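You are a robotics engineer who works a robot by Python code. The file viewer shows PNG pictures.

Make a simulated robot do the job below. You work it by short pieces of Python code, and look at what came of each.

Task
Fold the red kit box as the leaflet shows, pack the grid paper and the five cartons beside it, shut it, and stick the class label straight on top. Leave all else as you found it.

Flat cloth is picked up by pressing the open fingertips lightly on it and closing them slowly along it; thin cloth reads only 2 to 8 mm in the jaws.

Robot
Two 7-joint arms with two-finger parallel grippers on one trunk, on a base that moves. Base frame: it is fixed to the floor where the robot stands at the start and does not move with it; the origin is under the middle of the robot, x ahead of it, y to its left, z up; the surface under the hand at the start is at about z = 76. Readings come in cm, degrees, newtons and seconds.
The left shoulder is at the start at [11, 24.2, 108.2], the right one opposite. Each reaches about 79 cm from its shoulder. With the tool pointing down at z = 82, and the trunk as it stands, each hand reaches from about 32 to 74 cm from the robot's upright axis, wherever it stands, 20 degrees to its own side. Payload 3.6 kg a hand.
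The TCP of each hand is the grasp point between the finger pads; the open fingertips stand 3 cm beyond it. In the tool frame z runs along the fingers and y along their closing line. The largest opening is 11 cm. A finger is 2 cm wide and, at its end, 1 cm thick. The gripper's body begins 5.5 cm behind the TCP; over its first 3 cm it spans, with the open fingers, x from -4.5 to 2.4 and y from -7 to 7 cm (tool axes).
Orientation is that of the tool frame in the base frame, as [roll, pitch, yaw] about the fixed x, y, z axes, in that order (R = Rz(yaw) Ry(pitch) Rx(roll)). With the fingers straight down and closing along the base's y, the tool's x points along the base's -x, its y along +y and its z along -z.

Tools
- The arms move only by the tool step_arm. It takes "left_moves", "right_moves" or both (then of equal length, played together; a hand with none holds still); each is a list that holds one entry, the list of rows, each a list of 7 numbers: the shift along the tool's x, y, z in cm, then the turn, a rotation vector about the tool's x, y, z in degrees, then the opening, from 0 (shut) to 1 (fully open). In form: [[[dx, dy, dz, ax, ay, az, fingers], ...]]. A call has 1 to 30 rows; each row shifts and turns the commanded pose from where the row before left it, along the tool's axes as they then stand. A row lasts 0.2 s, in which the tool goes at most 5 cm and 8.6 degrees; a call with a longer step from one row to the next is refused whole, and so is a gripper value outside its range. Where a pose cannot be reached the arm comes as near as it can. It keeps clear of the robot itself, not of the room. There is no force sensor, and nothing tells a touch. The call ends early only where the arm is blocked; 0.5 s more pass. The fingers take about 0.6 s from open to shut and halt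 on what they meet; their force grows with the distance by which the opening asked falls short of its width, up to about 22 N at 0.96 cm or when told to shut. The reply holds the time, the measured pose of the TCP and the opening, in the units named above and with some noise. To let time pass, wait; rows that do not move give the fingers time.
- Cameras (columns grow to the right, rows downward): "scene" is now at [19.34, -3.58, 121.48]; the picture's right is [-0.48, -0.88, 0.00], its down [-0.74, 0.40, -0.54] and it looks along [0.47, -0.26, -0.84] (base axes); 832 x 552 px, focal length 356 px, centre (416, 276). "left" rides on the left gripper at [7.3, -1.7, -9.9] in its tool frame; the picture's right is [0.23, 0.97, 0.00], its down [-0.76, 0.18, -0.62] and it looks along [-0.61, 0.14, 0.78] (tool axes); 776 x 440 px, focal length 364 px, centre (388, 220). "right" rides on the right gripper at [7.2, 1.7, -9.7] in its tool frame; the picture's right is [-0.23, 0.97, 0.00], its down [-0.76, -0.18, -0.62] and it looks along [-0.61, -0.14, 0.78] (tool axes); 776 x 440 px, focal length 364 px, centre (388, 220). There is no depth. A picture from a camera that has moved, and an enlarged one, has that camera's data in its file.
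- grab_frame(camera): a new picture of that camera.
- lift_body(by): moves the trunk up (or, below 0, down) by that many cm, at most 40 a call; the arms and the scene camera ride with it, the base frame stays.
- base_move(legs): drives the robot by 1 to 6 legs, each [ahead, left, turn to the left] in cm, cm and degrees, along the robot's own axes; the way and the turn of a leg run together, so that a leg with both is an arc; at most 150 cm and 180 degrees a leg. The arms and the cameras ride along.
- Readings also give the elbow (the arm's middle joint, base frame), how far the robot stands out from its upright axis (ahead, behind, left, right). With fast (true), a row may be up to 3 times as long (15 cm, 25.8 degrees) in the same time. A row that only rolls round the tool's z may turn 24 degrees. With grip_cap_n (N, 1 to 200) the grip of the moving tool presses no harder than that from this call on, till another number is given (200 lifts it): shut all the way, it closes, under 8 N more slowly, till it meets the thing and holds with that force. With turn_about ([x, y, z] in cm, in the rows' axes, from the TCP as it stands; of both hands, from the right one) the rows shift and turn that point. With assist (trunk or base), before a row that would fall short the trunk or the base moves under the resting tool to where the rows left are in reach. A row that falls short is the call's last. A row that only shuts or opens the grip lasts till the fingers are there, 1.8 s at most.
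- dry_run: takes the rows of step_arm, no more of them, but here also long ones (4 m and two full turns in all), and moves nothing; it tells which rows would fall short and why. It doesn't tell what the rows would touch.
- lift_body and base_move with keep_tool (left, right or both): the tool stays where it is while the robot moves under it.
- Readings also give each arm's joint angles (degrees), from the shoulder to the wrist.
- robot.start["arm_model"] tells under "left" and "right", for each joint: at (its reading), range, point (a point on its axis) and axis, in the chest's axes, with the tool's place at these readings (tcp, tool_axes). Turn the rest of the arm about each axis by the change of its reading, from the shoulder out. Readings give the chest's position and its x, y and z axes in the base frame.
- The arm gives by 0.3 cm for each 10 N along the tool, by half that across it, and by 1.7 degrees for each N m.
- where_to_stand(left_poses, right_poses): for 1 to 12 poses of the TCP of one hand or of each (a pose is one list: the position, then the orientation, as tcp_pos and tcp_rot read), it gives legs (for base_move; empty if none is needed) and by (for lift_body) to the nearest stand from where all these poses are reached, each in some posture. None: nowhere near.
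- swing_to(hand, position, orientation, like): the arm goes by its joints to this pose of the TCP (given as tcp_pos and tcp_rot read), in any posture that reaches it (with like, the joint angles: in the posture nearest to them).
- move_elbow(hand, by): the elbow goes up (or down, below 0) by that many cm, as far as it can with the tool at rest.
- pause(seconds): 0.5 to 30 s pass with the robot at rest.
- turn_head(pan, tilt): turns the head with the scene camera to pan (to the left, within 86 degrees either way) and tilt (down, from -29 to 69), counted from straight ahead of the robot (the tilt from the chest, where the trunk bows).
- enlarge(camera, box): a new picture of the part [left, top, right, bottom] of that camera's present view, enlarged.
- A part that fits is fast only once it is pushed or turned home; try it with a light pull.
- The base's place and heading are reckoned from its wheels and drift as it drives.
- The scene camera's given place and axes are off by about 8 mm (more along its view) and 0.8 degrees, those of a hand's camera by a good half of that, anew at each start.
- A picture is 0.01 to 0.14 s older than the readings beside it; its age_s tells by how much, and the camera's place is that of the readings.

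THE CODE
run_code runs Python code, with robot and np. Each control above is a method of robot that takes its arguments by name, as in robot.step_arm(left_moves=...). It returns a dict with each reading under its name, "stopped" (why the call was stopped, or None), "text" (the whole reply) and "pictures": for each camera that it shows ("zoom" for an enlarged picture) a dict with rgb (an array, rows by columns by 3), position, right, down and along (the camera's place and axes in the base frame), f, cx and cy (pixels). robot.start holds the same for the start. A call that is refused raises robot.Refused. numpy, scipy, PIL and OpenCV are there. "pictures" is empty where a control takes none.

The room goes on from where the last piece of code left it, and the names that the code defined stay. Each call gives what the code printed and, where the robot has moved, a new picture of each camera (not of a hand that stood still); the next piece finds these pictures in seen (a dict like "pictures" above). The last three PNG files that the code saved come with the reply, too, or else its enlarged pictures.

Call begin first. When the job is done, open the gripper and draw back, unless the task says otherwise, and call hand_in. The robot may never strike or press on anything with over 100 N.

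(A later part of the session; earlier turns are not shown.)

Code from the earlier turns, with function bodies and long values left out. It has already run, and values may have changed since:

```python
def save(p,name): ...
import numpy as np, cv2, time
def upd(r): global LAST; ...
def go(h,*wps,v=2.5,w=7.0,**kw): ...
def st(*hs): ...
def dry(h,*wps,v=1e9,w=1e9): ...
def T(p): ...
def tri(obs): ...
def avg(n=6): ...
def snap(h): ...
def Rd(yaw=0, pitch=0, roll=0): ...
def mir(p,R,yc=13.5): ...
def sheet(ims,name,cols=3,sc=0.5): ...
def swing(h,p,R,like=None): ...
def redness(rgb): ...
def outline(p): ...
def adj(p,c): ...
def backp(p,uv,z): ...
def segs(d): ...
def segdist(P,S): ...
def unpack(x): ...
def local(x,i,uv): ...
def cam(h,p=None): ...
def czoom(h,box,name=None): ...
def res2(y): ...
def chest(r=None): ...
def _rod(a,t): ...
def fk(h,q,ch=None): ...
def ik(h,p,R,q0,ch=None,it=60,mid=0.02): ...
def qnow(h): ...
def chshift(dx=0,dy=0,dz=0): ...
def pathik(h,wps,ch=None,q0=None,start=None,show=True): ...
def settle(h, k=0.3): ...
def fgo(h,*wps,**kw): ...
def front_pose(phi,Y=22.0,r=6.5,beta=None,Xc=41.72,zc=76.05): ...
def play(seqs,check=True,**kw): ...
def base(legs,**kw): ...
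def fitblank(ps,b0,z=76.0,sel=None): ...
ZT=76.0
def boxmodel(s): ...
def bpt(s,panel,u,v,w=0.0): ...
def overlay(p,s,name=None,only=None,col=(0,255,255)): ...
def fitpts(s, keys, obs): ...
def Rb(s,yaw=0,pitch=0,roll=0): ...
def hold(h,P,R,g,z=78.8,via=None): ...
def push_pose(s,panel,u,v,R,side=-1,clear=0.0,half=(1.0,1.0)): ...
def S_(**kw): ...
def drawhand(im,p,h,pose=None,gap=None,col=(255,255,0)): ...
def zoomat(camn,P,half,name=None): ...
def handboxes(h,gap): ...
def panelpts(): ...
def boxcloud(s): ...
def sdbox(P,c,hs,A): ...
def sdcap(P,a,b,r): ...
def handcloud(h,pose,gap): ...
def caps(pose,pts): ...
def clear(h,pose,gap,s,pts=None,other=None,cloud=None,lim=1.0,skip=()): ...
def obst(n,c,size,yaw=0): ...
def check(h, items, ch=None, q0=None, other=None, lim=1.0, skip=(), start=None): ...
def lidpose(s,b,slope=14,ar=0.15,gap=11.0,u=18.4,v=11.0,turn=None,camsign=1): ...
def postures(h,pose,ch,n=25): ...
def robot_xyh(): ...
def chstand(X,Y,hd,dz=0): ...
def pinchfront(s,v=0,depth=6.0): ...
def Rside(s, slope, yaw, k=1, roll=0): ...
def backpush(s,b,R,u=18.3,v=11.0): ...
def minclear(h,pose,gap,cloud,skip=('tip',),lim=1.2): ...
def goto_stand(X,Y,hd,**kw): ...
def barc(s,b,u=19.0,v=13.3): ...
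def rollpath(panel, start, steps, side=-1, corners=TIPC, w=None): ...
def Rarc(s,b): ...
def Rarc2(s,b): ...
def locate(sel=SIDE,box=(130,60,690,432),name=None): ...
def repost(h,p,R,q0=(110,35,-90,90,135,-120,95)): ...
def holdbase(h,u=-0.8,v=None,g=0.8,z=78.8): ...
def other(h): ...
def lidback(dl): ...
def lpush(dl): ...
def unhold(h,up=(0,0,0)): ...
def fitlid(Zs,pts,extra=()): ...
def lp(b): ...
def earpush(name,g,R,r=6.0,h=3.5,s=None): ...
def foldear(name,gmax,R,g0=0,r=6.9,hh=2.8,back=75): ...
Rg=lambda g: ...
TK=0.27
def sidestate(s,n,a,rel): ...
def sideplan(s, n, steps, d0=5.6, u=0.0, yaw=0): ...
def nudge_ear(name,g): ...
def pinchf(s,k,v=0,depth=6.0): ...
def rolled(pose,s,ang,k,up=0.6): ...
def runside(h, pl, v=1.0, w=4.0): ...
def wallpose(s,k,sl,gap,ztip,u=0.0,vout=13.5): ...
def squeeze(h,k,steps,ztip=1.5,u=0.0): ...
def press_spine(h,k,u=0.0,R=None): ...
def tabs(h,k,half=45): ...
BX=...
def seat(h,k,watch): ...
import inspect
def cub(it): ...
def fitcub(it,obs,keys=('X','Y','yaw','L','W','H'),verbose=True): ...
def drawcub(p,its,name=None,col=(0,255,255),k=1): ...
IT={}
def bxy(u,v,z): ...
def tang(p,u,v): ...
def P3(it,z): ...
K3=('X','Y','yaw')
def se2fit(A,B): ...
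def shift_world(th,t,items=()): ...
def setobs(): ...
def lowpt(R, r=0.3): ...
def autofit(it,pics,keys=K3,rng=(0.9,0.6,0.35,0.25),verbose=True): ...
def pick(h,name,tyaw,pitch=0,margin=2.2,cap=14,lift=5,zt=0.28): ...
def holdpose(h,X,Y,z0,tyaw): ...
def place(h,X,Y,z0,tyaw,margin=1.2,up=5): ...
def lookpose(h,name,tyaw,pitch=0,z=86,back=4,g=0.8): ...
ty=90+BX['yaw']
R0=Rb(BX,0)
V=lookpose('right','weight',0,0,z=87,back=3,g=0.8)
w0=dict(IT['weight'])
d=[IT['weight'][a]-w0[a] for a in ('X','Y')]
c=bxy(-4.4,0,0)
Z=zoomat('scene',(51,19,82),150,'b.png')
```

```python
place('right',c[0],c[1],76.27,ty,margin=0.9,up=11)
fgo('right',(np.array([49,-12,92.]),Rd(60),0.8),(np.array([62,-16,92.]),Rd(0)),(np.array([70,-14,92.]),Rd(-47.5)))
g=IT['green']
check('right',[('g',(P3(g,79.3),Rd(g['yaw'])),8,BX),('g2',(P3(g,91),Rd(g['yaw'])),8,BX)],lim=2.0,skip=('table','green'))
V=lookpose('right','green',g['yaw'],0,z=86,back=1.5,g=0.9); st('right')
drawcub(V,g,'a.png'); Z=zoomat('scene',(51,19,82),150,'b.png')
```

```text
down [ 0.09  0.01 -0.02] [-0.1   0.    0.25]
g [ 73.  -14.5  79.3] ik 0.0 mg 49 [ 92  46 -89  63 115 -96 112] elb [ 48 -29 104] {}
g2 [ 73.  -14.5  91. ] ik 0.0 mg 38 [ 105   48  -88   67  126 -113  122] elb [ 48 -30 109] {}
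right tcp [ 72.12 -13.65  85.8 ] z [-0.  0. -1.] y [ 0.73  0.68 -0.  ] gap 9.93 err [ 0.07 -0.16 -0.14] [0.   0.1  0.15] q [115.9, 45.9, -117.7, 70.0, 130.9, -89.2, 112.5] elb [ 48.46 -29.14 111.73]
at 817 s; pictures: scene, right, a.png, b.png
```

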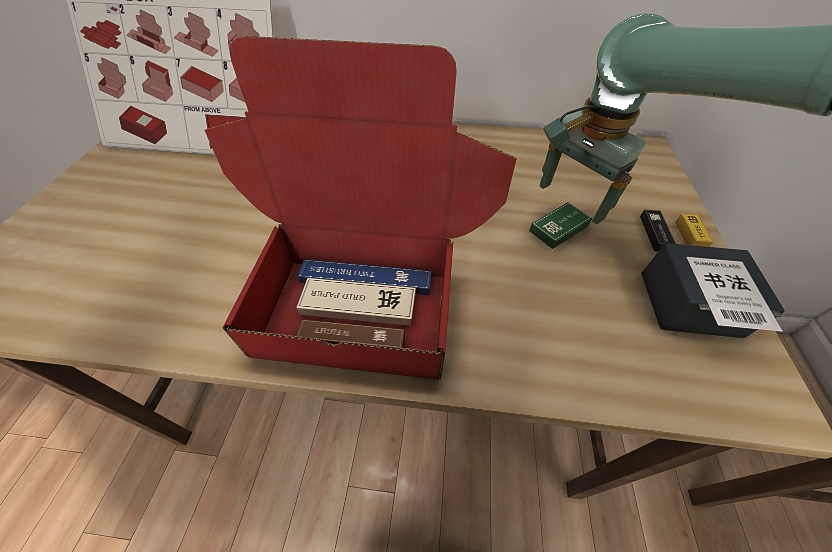

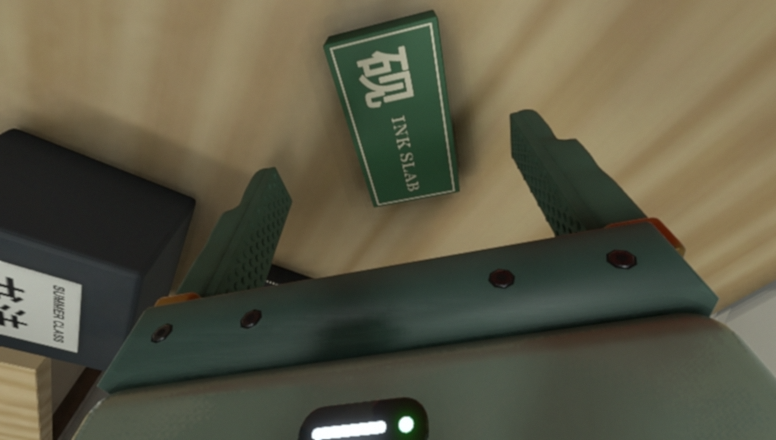

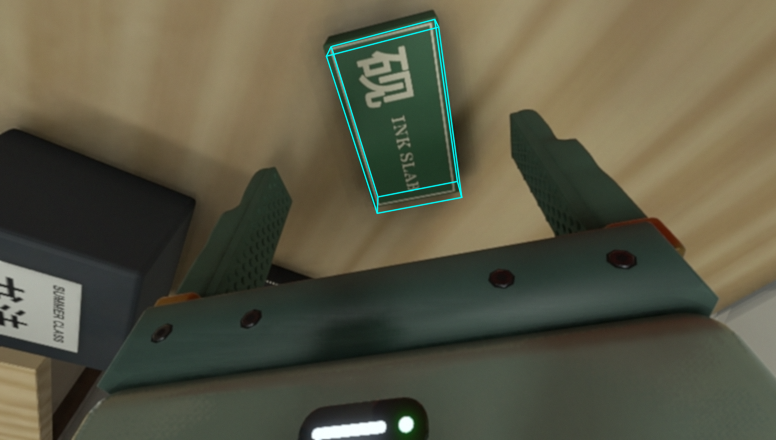

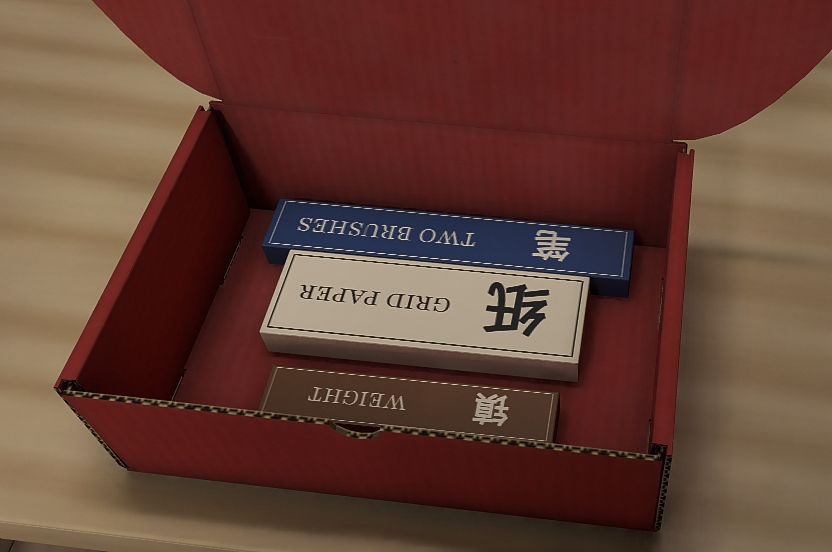

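```python
IT['green']=g=fitcub(g,[(V,0,(328,37)),(V,0,(435,10)),(V,1,(375,207)),(V,1,(460,191))],keys=K3)
pick('right','green',g['yaw'],zt=0.35,margin=2.2,lift=12)
y0=BX['yaw']
def carry_in(v,u=1.4):
    fgo('right',(np.array([62,-17,92.]),Rd(0)),(np.array([50,-12,92.]),Rd(y0)),(bxy(-0.5,-12,91),Rd(y0)),(bxy(0,v,91),Rd(y0)),(bxy(u,v,87),Rd(y0)),v=2.2)
def carry_out(v):
    fgo('right',(bxy(0,v,91),Rd(y0)),(np.array([49,-12,92.]),Rd(0),0.7),(np.array([62,-22,93.]),Rd(0)),v=2.5)
carry_in(0); st('right')
c=bxy(1.4,0,0); place('right',c[0],c[1],78.25,y0,margin=1.0,up=6)
carry_out(0)
fgo('right',(np.array([70,-31,92.]),Rd(0)))
V=lookpose('right','black',0,0,z=86,back=1.0,g=0.7); st('right')
drawcub(V,[IT['black'],IT['yellow']],'a.png'); Z=zoomat('scene',(51,19,82),150,'b.png')
```

```text
{'X': 72.71, 'Y': -14.18, 'yaw': -47.95, 'L': 9.98, 'W': 5.54, 'H': 1.87} res [0.05 0.06 0.04 0.06]
grip 5.61 [-0.08  0.12  0.1 ] [0.07 0.07 0.15]
lifted 5.61 [-0.05  0.06  0.16] [0.07 0.07 0.15]
right tcp [51.67 19.26 86.87] z [ 0. -0. -1.] y [ 0.01  1.   -0.  ] gap 5.61 err [-0.13  0.13 -0.09] [-0.07 -0.14 -0.11] q [114.8, 7.9, -108.9, 84.3, 128.1, -88.2, 118.1] elb [ 49.45  -8.38 113.29]
down [-0.26 -0.02  0.1 ] [-0.    0.    0.25]
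right tcp [ 72.63 -31.65  85.93] z [-0. -0. -1.] y [-0.01  1.   -0.  ] gap 7.67 err [-0.05  0.08 -0.05] [-0.    0.07  0.28] q [111.3, 61.4, -110.5, 59.3, 129.1, -95.2, 43.3] elb [ 44.49 -36.16 109.78]
at 842 s; pictures: scene, right, a.png, b.png
```

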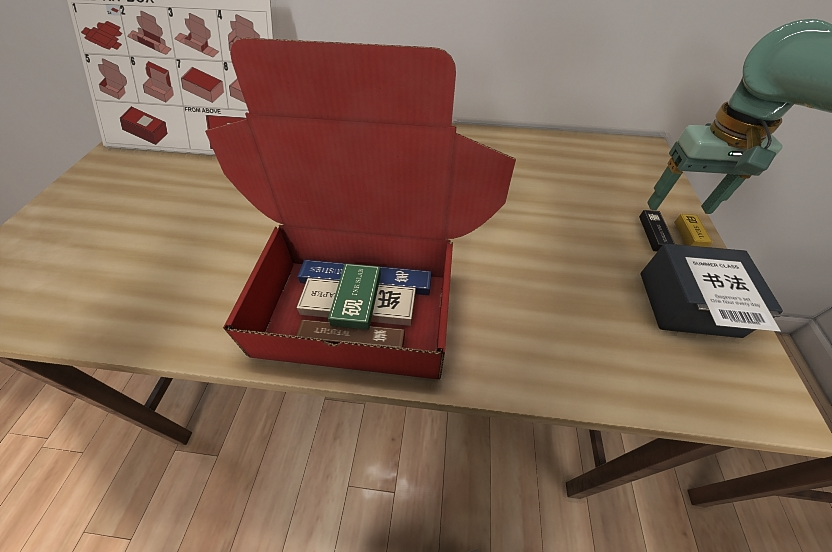

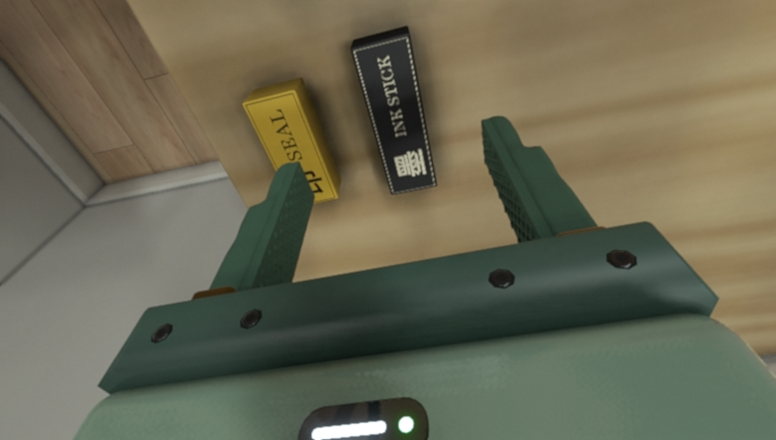

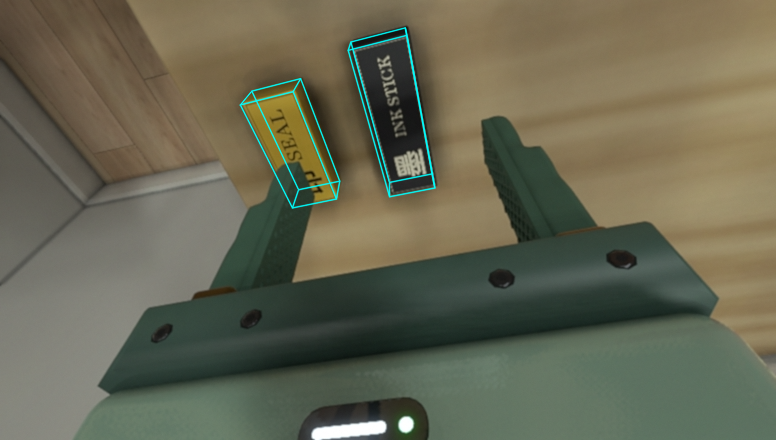

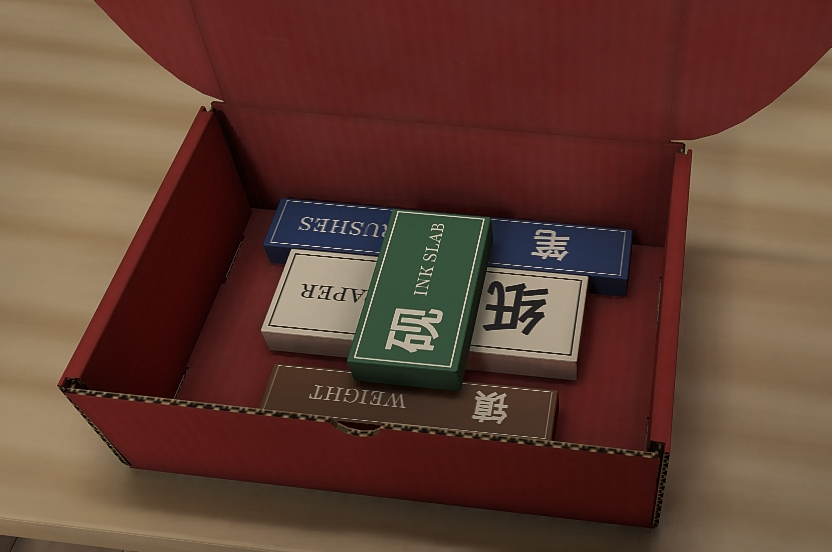

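```python
IT['black']['Y']+=0.08; IT['yellow']['Y']+=0.1
pick('right','black',0.0,zt=0.35,margin=1.8,lift=12)
carry_in(6.3); st('right')
c=bxy(1.4,6.3,0); place('right',c[0],c[1],78.25,y0,margin=0.9,up=6)
carry_out(6.3)
fgo('right',(np.array([70,-37,92.]),Rd(0)))
V=lookpose('right','yellow',0,0,z=86,back=1.0,g=0.7); st('right')
IT['yellow']=autofit(IT['yellow'],[V],rng=(0.4,0.3,0.2))
drawcub(V,[IT['yellow']],'a.png'); Z=zoomat('scene',(51,19,82),150,'b.png')
```

```text
grip 2.91 [-0.04  0.15  0.03] [-0.1 -0.4 -0. ]
lifted 2.91 [-0.02  0.12 -0.01] [-0.1 -0.4 -0. ]
right tcp [51.83 25.36 86.69] z [ 0. -0. -1.] y [ 0.  1. -0.] gap 2.91 err [-0.04 -0.01 -0.22] [-0.14 -0.07  0.24] q [112.6, -4.2, -109.1, 66.8, 132.3, -90.1, 112.9] elb [ 47.34  -2.23 112.04]
down [ 0.09  0.02 -0.13] [-0.1   0.   -0.05]
right tcp [ 72.81 -37.9   85.94] z [ 0. -0. -1.] y [ 0.  1. -0.] gap 7.73 err [-0.04 -0.02 -0.04] [-0.14 -0.07 -0.  ] q [109.9, 62.4, -110.0, 48.5, 131.1, -96.4, 32.6] elb [ 44.04 -36.64 109.2 ]
{'X': 73.62, 'Y': -37.71, 'yaw': 0.42, 'L': 6.97, 'W': 2.98, 'H': 2.08, 'z0': 76.0} n 47 inl 0.96
at 867 s; pictures: scene, right, a.png, b.png
```

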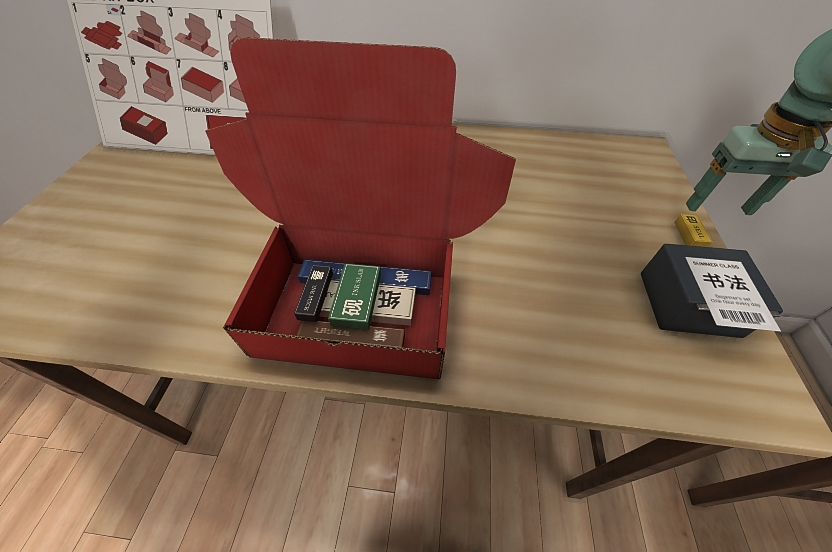

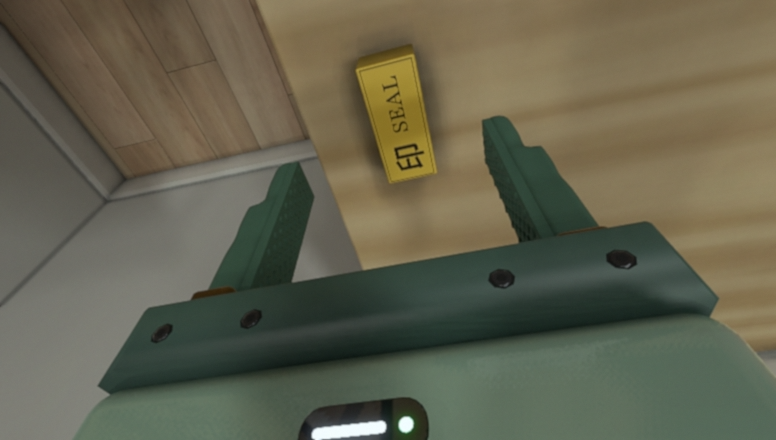

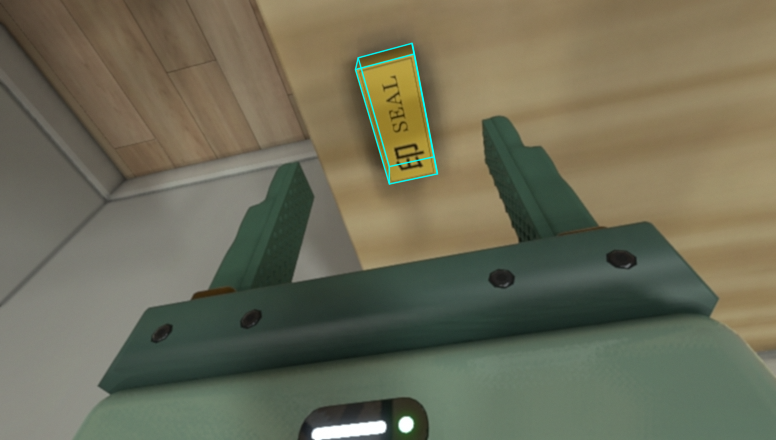

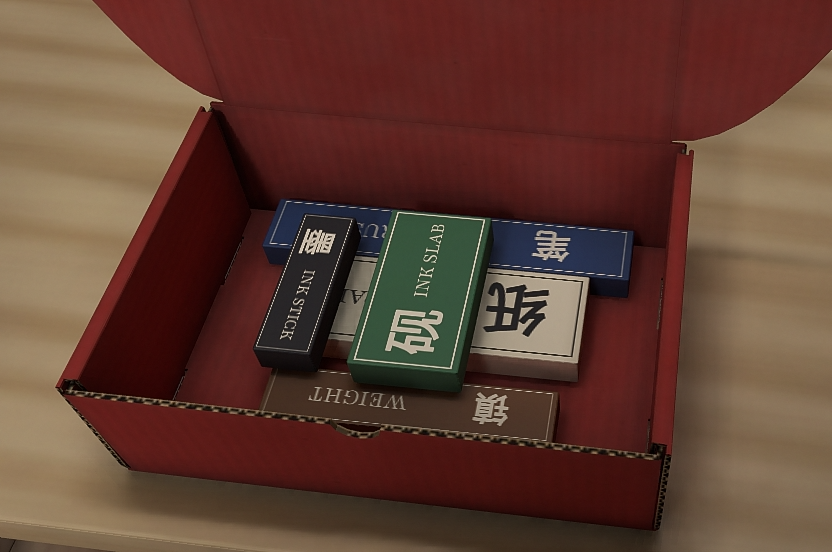

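```python
pick('right','yellow',0.4,zt=0.35,margin=2.0,lift=12)
fgo('right',(np.array([72,-26,92.]),Rd(0)))
carry_in(-6.2); st('right')
c=bxy(1.4,-6.2,0); place('right',c[0],c[1],78.25,y0,margin=0.9,up=6)
fgo('right',(bxy(0,-6.2,91),Rd(y0)),(np.array([47,-16,94.]),Rd(0),1.0))
Z=zoomat('scene',(51,19,82),150,'b.png')
upd(robot.turn_head(pan=12,tilt=30))
ZL=zoomat('scene',(93,66,90),115,'a.png')
```

```text
grip 2.94 [0.09 0.05 0.13] [0.2 0.  0.1]
lifted 2.94 [-0.04 -0.1   0.2 ] [0.2 0.  0.1]
right tcp [51.74 12.99 87.08] z [-0. -0. -1.] y [-0.  1. -0.] gap 2.94 err [-0.05  0.08  0.06] [-0.07  0.07  0.25] q [118.7, 18.6, -113.1, 97.5, 126.1, -83.6, 116.8] elb [ 50.17 -14.73 115.21]
down [0.05 0.11 0.16] [-0.1   0.   -0.15]
at 891 s; pictures: scene, right, b.png, a.png
```

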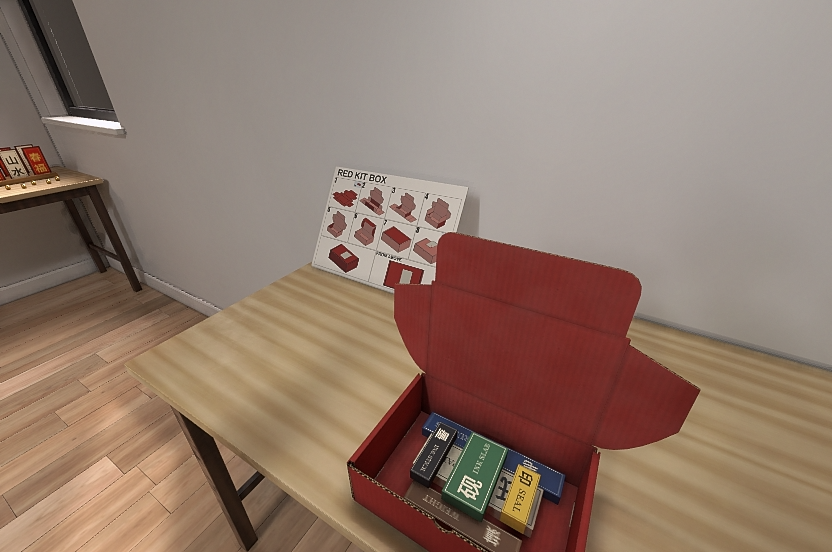

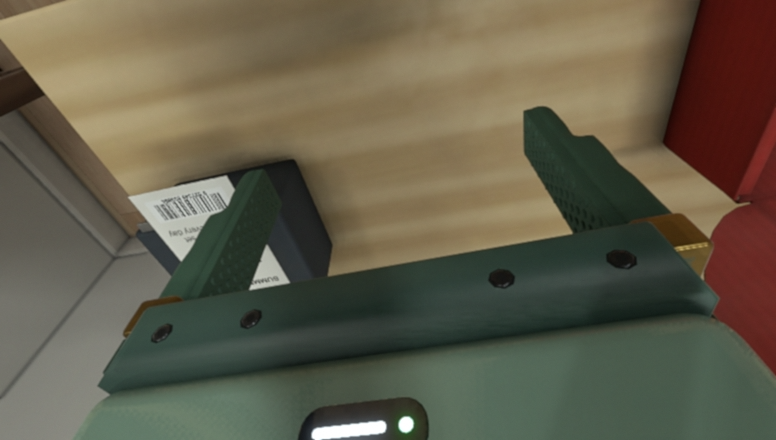

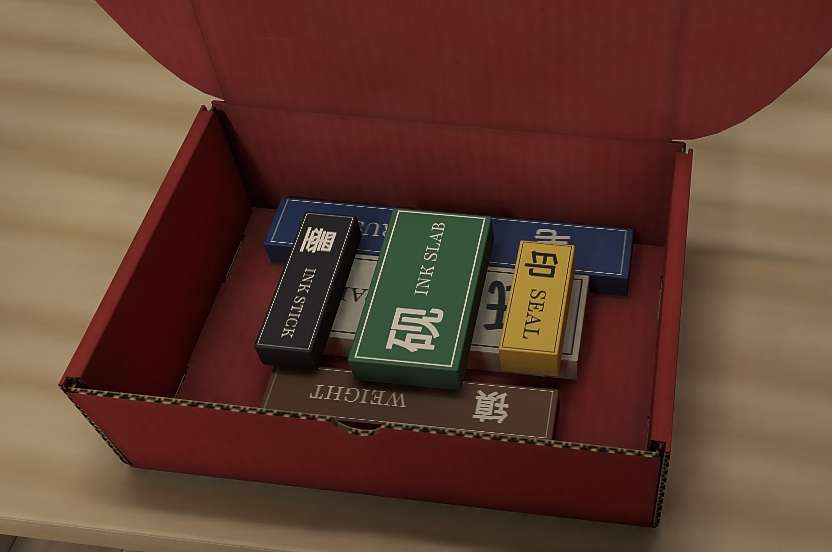

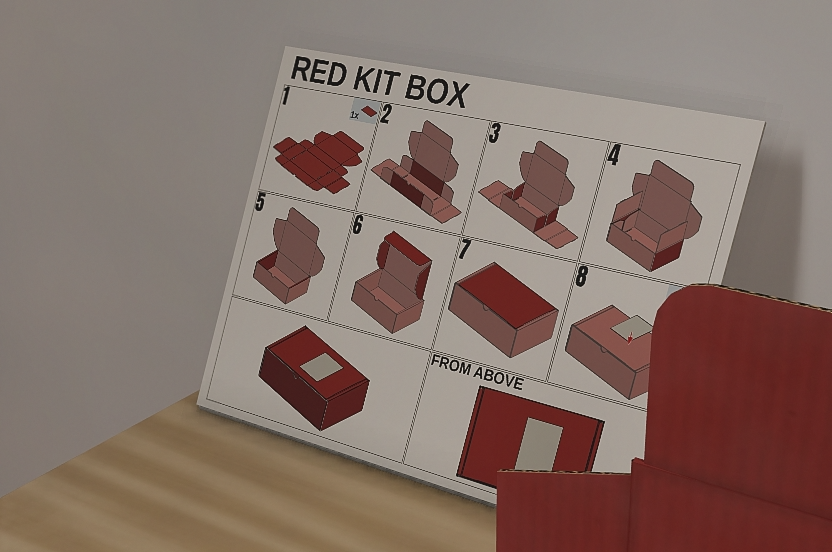

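```python
x,y,hd=robot_xyh()
base([[0,0,-hd]]); goto_stand(-3,19,robot_xyh()[2])
upd(robot.turn_head(pan=0,tilt=45)); st('left','right'); print(robot_xyh())
M=boxmodel(BX); print(type(M),list(M.keys()) if isinstance(M,dict) else len(M))
for k in ('dL','tuck','lid'): print(k,M[k] if isinstance(M,dict) else '')
Zb=zoomat('scene',(54,19,92),260); save(Zb,'a.png'); overlay(Zb,BX,'b.png');
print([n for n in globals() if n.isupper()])
```

```text
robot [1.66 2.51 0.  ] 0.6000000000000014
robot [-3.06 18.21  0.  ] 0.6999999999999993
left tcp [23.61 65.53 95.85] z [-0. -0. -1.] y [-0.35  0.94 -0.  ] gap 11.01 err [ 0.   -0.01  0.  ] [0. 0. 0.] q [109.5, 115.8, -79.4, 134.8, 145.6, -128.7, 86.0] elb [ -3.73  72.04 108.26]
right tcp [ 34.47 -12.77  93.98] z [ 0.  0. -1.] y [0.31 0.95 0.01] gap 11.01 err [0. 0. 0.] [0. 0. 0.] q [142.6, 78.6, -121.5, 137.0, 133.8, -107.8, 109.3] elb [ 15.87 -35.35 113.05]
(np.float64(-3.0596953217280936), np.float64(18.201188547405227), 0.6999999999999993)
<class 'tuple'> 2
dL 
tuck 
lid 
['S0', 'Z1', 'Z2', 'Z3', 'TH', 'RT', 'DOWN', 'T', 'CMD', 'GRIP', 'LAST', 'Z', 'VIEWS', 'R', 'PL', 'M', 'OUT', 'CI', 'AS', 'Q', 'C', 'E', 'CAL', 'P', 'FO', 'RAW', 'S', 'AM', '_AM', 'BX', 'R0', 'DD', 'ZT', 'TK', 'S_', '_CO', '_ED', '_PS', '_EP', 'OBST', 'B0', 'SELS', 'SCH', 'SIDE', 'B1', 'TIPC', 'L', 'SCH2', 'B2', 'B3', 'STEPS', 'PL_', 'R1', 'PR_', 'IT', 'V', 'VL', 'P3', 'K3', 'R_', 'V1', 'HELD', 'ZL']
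at 896 s; pictures: scene, right, left, a.png, b.png
```

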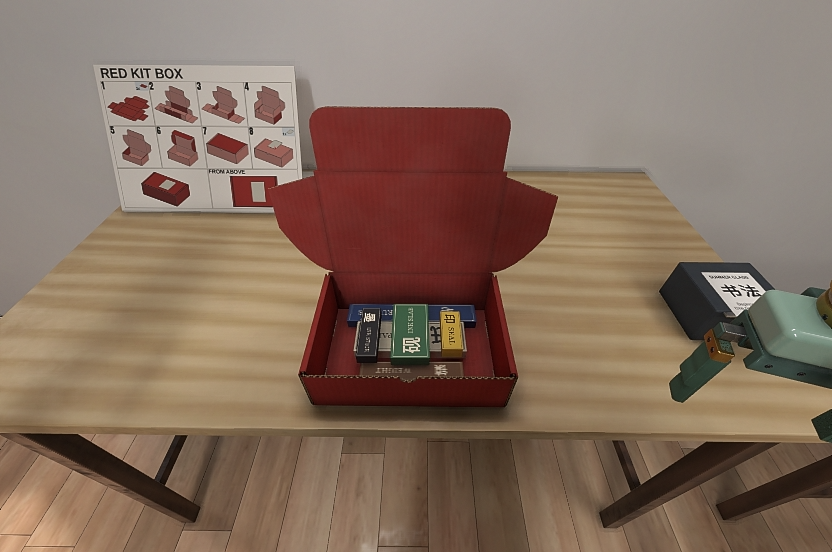

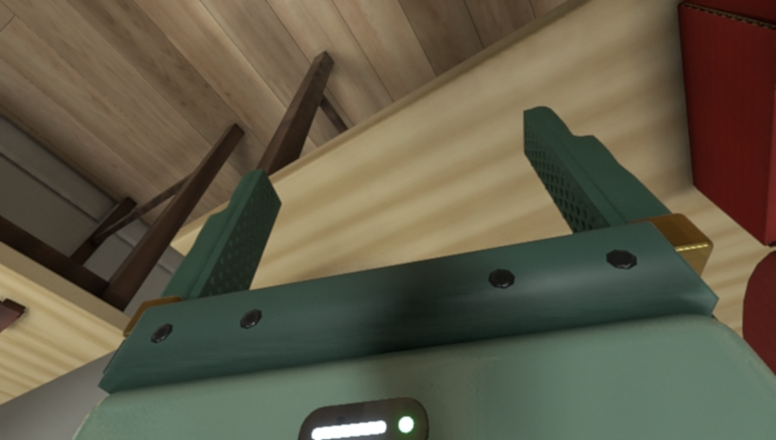

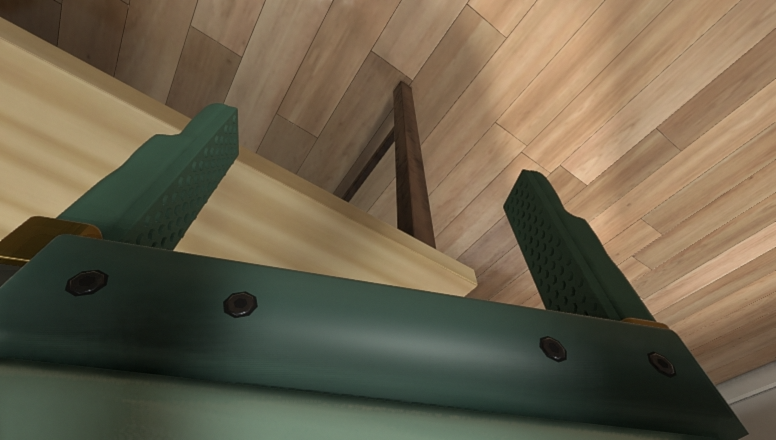

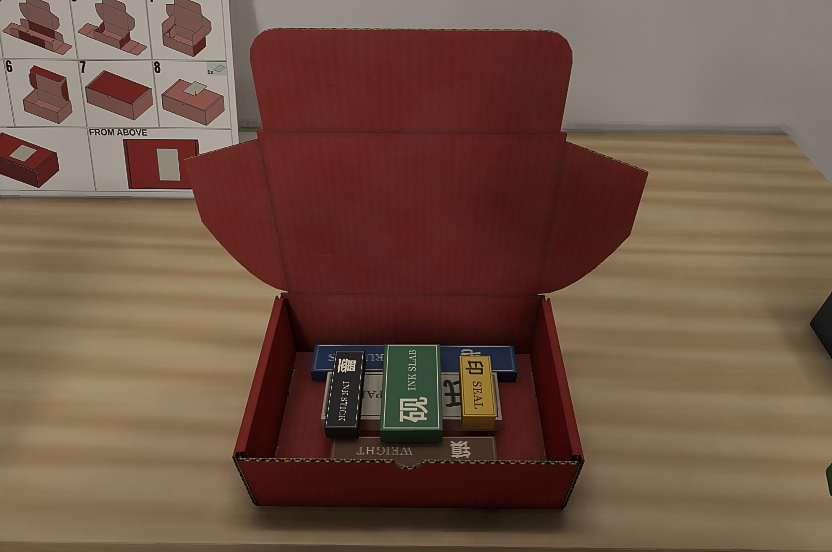

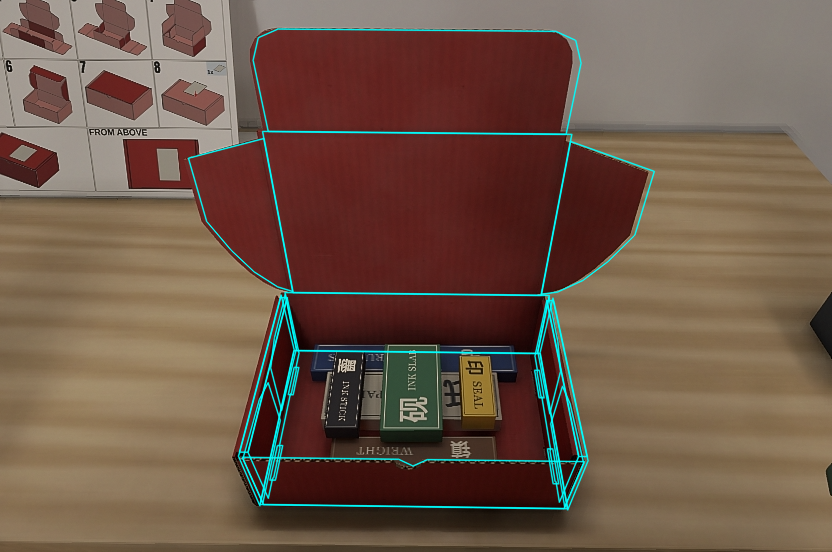

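```python
import types, dis
used={}
def gl(co):
    out={i.argval for i in dis.get_instructions(co) if i.opname=='LOAD_GLOBAL'}
    for c_ in co.co_consts:
        if isinstance(c_,types.CodeType): out|=gl(c_)
    return out
for n,f in list(globals().items()):
    if isinstance(f,types.FunctionType) and f.__globals__ is globals():
        for g_ in gl(f.__code__):
            if g_ in globals() and not callable(globals()[g_]) and not isinstance(globals()[g_],types.ModuleType): used.setdefault(g_,[]).append(n)
print({k:v[:4] for k,v in used.items()})
mm=boxmodel(BX); print([ (type(x),list(x.keys())[:20] if isinstance(x,dict) else np.shape(x)) for x in mm])
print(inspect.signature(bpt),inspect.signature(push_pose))
BX['Y']+=0.45
fgo('left',(np.array([40,58,100.]),Rd(-45,20)),(np.array([55,49,103.]),Rd(-85,40)))
fgo('right',(np.array([42,-15,100.]),Rd(45,20)),(np.array([55,-10,103.]),Rd(85,40)))
st('left','right')
VLs=cam('left'); VRs=cam('right'); overlay(VLs,BX,'a.png'); overlay(VRs,BX,'b.png');
```

```text
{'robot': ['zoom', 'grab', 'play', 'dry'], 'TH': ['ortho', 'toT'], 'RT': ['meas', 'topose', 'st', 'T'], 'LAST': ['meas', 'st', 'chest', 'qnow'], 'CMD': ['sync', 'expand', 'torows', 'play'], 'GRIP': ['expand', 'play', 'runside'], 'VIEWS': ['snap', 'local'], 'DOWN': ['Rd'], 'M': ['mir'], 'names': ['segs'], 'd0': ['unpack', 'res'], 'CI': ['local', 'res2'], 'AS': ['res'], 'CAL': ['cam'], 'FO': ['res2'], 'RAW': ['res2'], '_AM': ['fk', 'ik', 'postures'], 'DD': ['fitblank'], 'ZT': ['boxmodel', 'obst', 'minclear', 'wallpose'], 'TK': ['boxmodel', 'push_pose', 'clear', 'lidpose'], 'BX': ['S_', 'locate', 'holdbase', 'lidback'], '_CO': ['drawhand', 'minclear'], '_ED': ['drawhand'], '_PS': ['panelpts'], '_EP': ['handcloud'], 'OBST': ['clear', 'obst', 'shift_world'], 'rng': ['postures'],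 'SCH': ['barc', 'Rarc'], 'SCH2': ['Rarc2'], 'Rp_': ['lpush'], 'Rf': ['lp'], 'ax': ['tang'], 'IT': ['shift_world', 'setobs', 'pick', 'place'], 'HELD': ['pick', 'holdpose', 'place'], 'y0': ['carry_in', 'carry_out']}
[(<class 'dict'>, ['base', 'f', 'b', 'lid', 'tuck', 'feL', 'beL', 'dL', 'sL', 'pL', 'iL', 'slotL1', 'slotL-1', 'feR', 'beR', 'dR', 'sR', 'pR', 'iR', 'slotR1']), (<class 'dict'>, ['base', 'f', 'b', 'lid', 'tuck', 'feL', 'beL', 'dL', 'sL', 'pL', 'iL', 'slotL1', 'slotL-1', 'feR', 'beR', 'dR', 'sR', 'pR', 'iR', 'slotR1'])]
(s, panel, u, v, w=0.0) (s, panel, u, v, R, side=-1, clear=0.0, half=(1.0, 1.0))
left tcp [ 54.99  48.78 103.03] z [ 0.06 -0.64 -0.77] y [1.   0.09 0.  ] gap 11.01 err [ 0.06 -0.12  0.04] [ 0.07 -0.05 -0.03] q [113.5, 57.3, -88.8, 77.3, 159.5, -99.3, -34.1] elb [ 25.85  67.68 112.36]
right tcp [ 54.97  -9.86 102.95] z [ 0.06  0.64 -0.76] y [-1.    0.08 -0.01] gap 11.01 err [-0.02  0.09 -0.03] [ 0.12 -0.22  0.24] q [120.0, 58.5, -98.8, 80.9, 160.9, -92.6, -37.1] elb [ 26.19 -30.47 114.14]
at 904 s; pictures: scene, right, left, a.png, b.png
```

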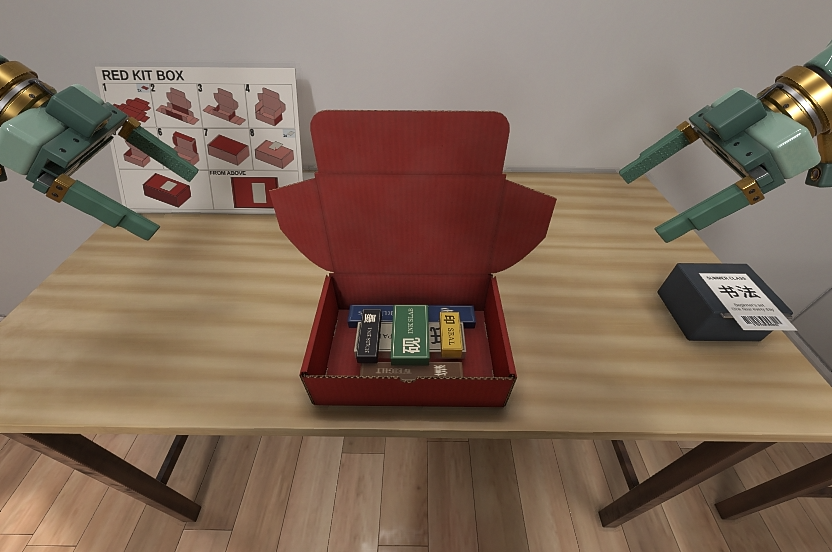

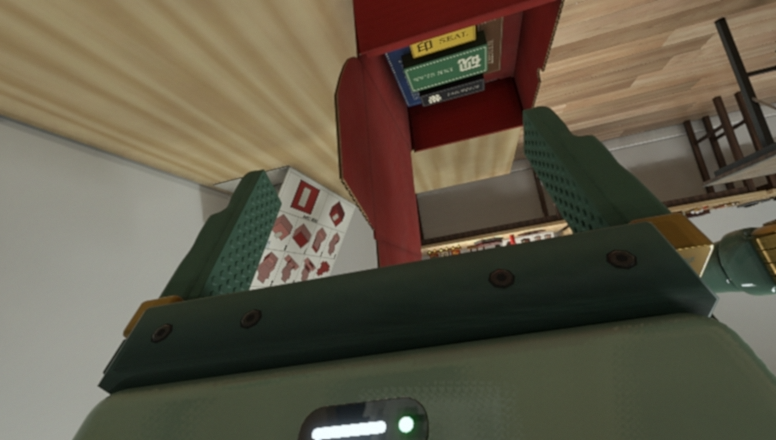

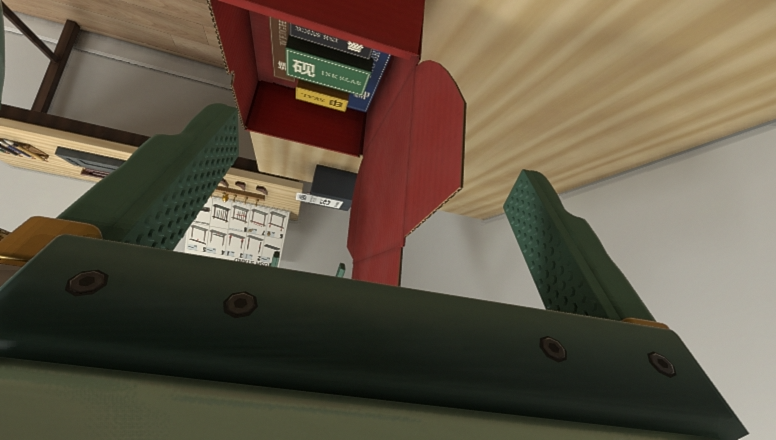

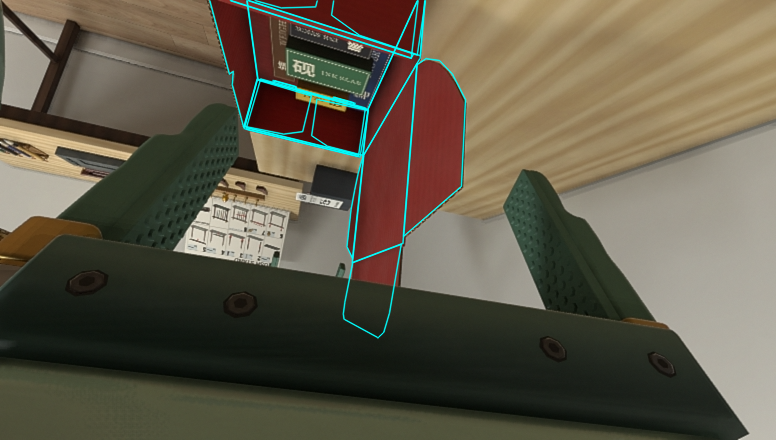

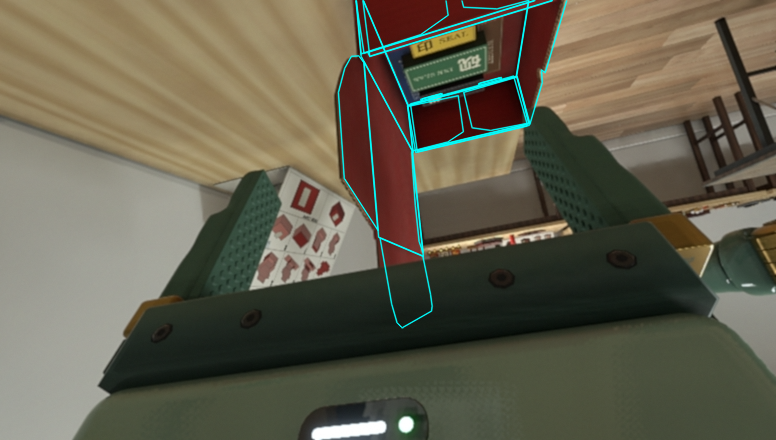

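```python
M=np.diag([1,-1,1])
mm=boxmodel(BX)
for d_ in mm: print({k:(np.round(d_[k],2).tolist() if not isinstance(d_[k],tuple) else [np.round(a,2).tolist() for a in d_[k]]) for k in ('lid','dL','tuck')})
print(bpt(BX,'lid',20,0,1)-bpt(BX,'lid',20,0,0),TK,ZT)
Z1=zoomat('scene',bpt(BX,'dL',28,15),75,'a.png'); Z2=zoomat('scene',bpt(BX,'dR',28,-15),75,'b.png')
Z3=zoomat('left',bpt(BX,'dL',27,15),200,'c.png')
```

```text
{'lid': [[59.55, 7.22, 84.47], [59.7, 31.72, 84.47], [60.76, 31.72, 101.29], [60.61, 7.22, 101.29]], 'dL': [[59.71, 31.72, 84.62], [60.06, 33.24, 84.9], [60.63, 35.39, 86.37], [61.18, 37.24, 88.64], [61.74, 38.95, 91.61], [62.14, 38.95, 98.0], [60.72, 31.72, 100.69]], 'tuck': [[60.61, 7.67, 101.29], [60.76, 31.27, 101.29], [60.59, 31.27, 106.99], [60.54, 30.57, 108.58], [60.51, 29.07, 109.18], [60.39, 9.87, 109.18], [60.4, 8.37, 108.58], [60.44, 7.67, 106.99]]}
{'lid': [[[0.06, 0.01, -1.0], [-0.0, 1.0, 0.01], [1.0, 0.0, 0.06]], [58.56, 19.48, 67.45]], 'dL': [[[0.06, 0.21, -0.97], [-0.0, 0.98, 0.21], [1.0, -0.01, 0.06]], [56.01, 19.77, 67.62]], 'tuck': [[[-0.03, 0.01, -1.0], [0.0, 1.0, 0.01], [1.0, 0.0, -0.03]], [61.7, 19.46, 67.4]]}
[-1.    0.01  0.06] 0.27 76.0
at 904 s; pictures: a.png, b.png, c.png
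```

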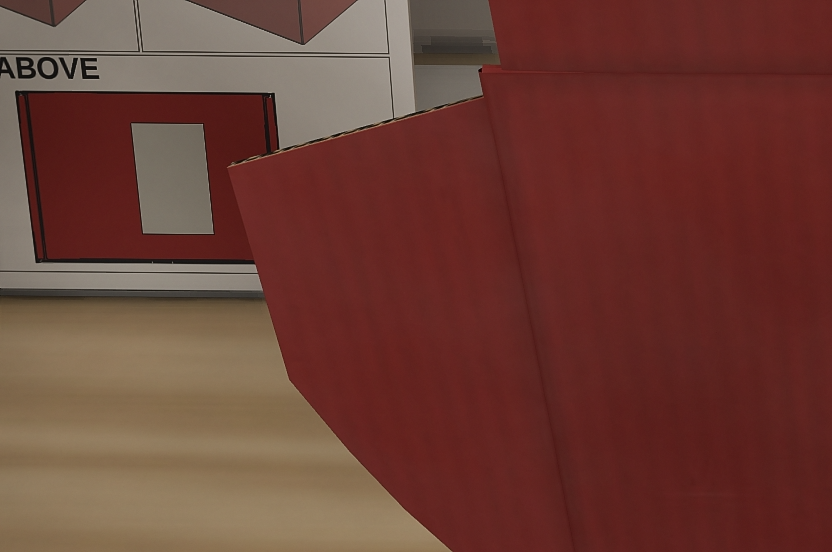

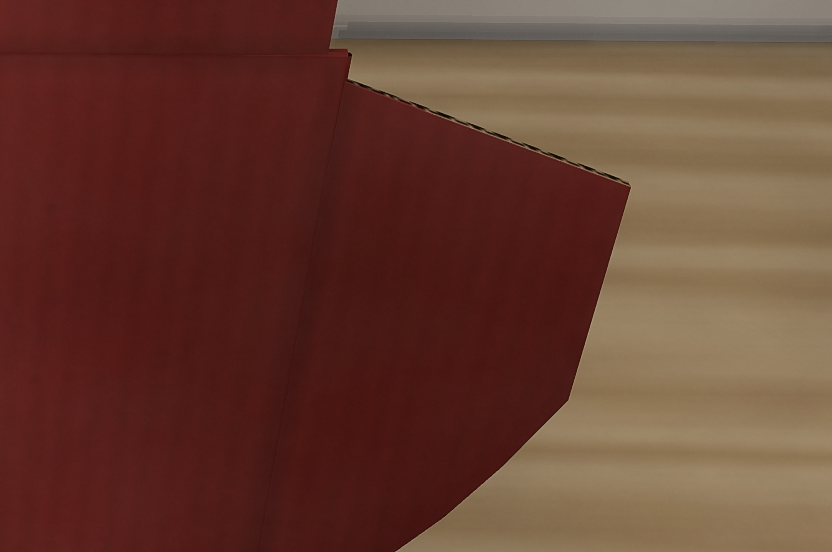

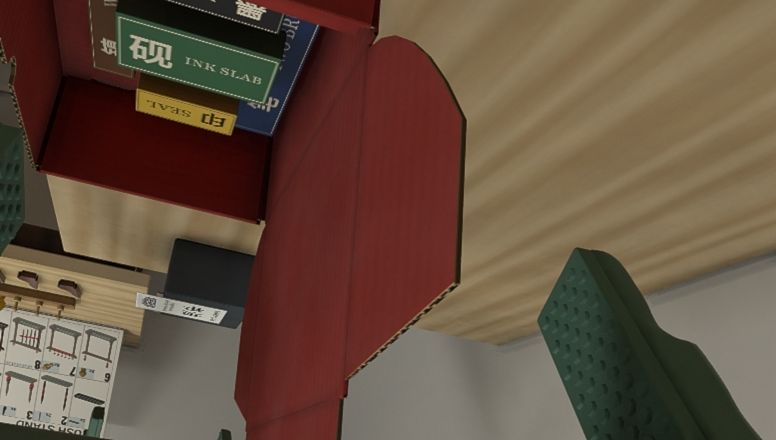

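```python
obs=[(Z1,'dL',30.5,19.65,(229,164)),(Z1,'dL',24.1,19.65,(289,378)),(Z1,'lid',33.9,12.25,(482,68)),(Z2,'dR',30.5,-19.65,(630,184)),(Z2,'dR',24.1,-19.65,(569,400)),(Z2,'lid',33.9,-12.25,(349,51)),
(Z3,'dL',30.5,19.65,(459,285)),(Z3,'dL',24.1,19.65,(465,121)),(Z3,'lid',33.9,12.25,(347,395)),(Z3,'lid',17.05,12.25,(371,42)),(VRs,'dR',30.5,-19.65,(341,178)),(VRs,'lid',33.9,-12.25,(377,238)),
(Zb,'f',-17.03,0,(408,462)),(Zb,'lid',17.05,12.25,(288,291)),(Zb,'lid',17.05,-12.25,(537,293))]
s1=fitpts(BX,['X','Y','yaw','lid','dL','dR'],obs)
BX.update({k:float(s1[k]) for k in ('X','Y','yaw','lid','dL','dR')}); BX['tuck']=2.0
def SS(**kw): return dict(BX,**kw)
def forkpose(s,panel,u,v,du,dv,ysign):
    # tool z along flat direction (du,dv) in the panel's plane; fingertips' centre at (u,v)
    P=bpt(s,panel,u,v); z=bpt(s,panel,u+du,v+dv)-P; z/=np.linalg.norm(z); n=(bpt(s,panel,u,v,1)-P)*ysign
    x=np.cross(n,z); return P-3*z,np.column_stack([x,n,z])
def dpose(s,k,back=0,gam=45):
    du,dv=-np.cos(np.radians(gam)),-k*np.sin(np.radians(gam))
    return forkpose(s,'dL' if k>0 else 'dR',28.3-back*du,k*16.6-back*dv,du,dv,-k)
for k,h in ((1,'left'),(-1,'right')):
    key='dL' if k>0 else 'dR'
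    print(h,dpose(BX,k)[1].round(2).tolist(),Rd(-90*k,45).round(2).tolist())
    its=[('appr',dpose(BX,k,6),3,BX)]+[(str(a),dpose(SS(**{key:a}),k),0.27,SS(**{key:a})) for a in (BX[key],30,60,90,108)]+[('rel',dpose(SS(**{key:75}),k,6),3,SS(**{key:70}))]
    check(h,its,lim=1.5,skip=(key,))
```

```text
{'X': 50.66, 'Y': 19.45, 'yaw': -0.2, 'lid': -0.16, 'dL': -12.11, 'dR': -0.25} res [  2.7   2.1   6.    2.8   1.1  -0.2  -0.7   1.2  -3.8   0.7   0.5   1.5   0.8  -8.1   2.9 -11.4  -1.3  -2.6   2.8   1.9  -0.1  -2.1  -0.7  -0.4   0.5  -5.
   1.4   0.3  -0.1   0.7]
left [[0.11, 0.98, -0.19], [0.69, -0.21, -0.69], [-0.71, -0.06, -0.7]] [[-0.0, 1.0, 0.0], [0.71, 0.0, -0.71], [-0.71, 0.0, -0.71]]
appr [ 63.2  42.1 101.9] ik 0.9 mg 8 [ 104   12   -8   11  121 -156  -30] elb [ 38  49 112] {}
-12.11 [62.1 38.  97.7] ik 0.0 mg 18 [  91   16  -28   34  139 -146  -24] elb [ 37  50 105] {}
30 [57.5 37.3 98. ] ik 0.0 mg 49 [  69   36  -30   95  112 -105   13] elb [30 60 96] {}
60 [55.1 34.9 98.2] ik 0.0 mg 29 [  70   39  -40  115   89 -103   57] elb [29 61 97] {}
90 [54.2 31.7 98.2] ik 0.0 mg 27 [  88   33  -66  117   85 -121  111] elb [ 34  58 103] {}
108 [54.5 29.7 98.2] ik 0.0 mg 32 [ 107   25  -88  110   96 -124  140] elb [ 37  54 111] {}
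rel [ 50.6  34.5 102.7] ik 0.0 mg 18 [ 102   48  -72  126   93 -100   91] elb [ 30  65 109] {}
right [[-0.04, -1.0, -0.04], [-0.71, -0.0, 0.71], [-0.71, 0.06, -0.71]] [[-0.0, -1.0, 0.0], [-0.71, 0.0, 0.71], [-0.71, 0.0, -0.71]]
appr [ 60.9  -3.5 102.1] ik 0.0 mg 15 [  93   35  -51   58  149 -120  -21] elb [ 35 -21 106] {}
-0.25 [60.6  0.7 97.8] ik 0.0 mg 24 [  86   33  -49   64  140 -113  -22] elb [ 35 -20 103] {}
30 [57.3  1.6 98. ] ik 0.0 mg 46 [ 78  46 -49  98 114 -86  10] elb [ 30 -26 101] {}
60 [55.   3.9 98.2] ik 0.0 mg 27 [ 83  46 -58 117  87 -89  62] elb [ 30 -26 102] {}
90 [54.1  7.2 98.2] ik 0.0 mg 26 [  95   34  -74  118   87 -117  116] elb [ 35 -20 106] {}
108 [54.5  9.2 98.2] ik 0.0 mg 29 [ 112   24  -93  109   98 -121  143] elb [ 37 -15 113] {}
rel [ 50.5   4.4 102.7] ik 0.0 mg 17 [106  48 -77 127  93 -99  96] elb [ 31 -26 111] {}
at 904 s; pictures: none, as the robot has not moved
```

```python
p,R=dpose(BX,-1,6); fgo('right',(p,R,4.0/11))
p,R=dpose(BX,-1,0); fgo('right',(p,R,4.0/11),v=1.2); st('right')
Z=zoomat('scene',bpt(BX,'dR',28,-16),90,'a.png')
overlay(cam('right'),BX,'b.png');
```

```text
right tcp [60.47  0.7  97.86] z [-0.04  0.7  -0.71] y [-1.   -0.    0.06] gap 4.02 err [-0.1   0.01  0.03] [-0.15 -0.02  0.1 ] q [99.0, 39.1, -73.6, 66.0, 151.8, -98.1, -31.9] elb [ 34.36 -22.93 106.72]
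at 907 s; pictures: scene, right, a.png, b.png
```

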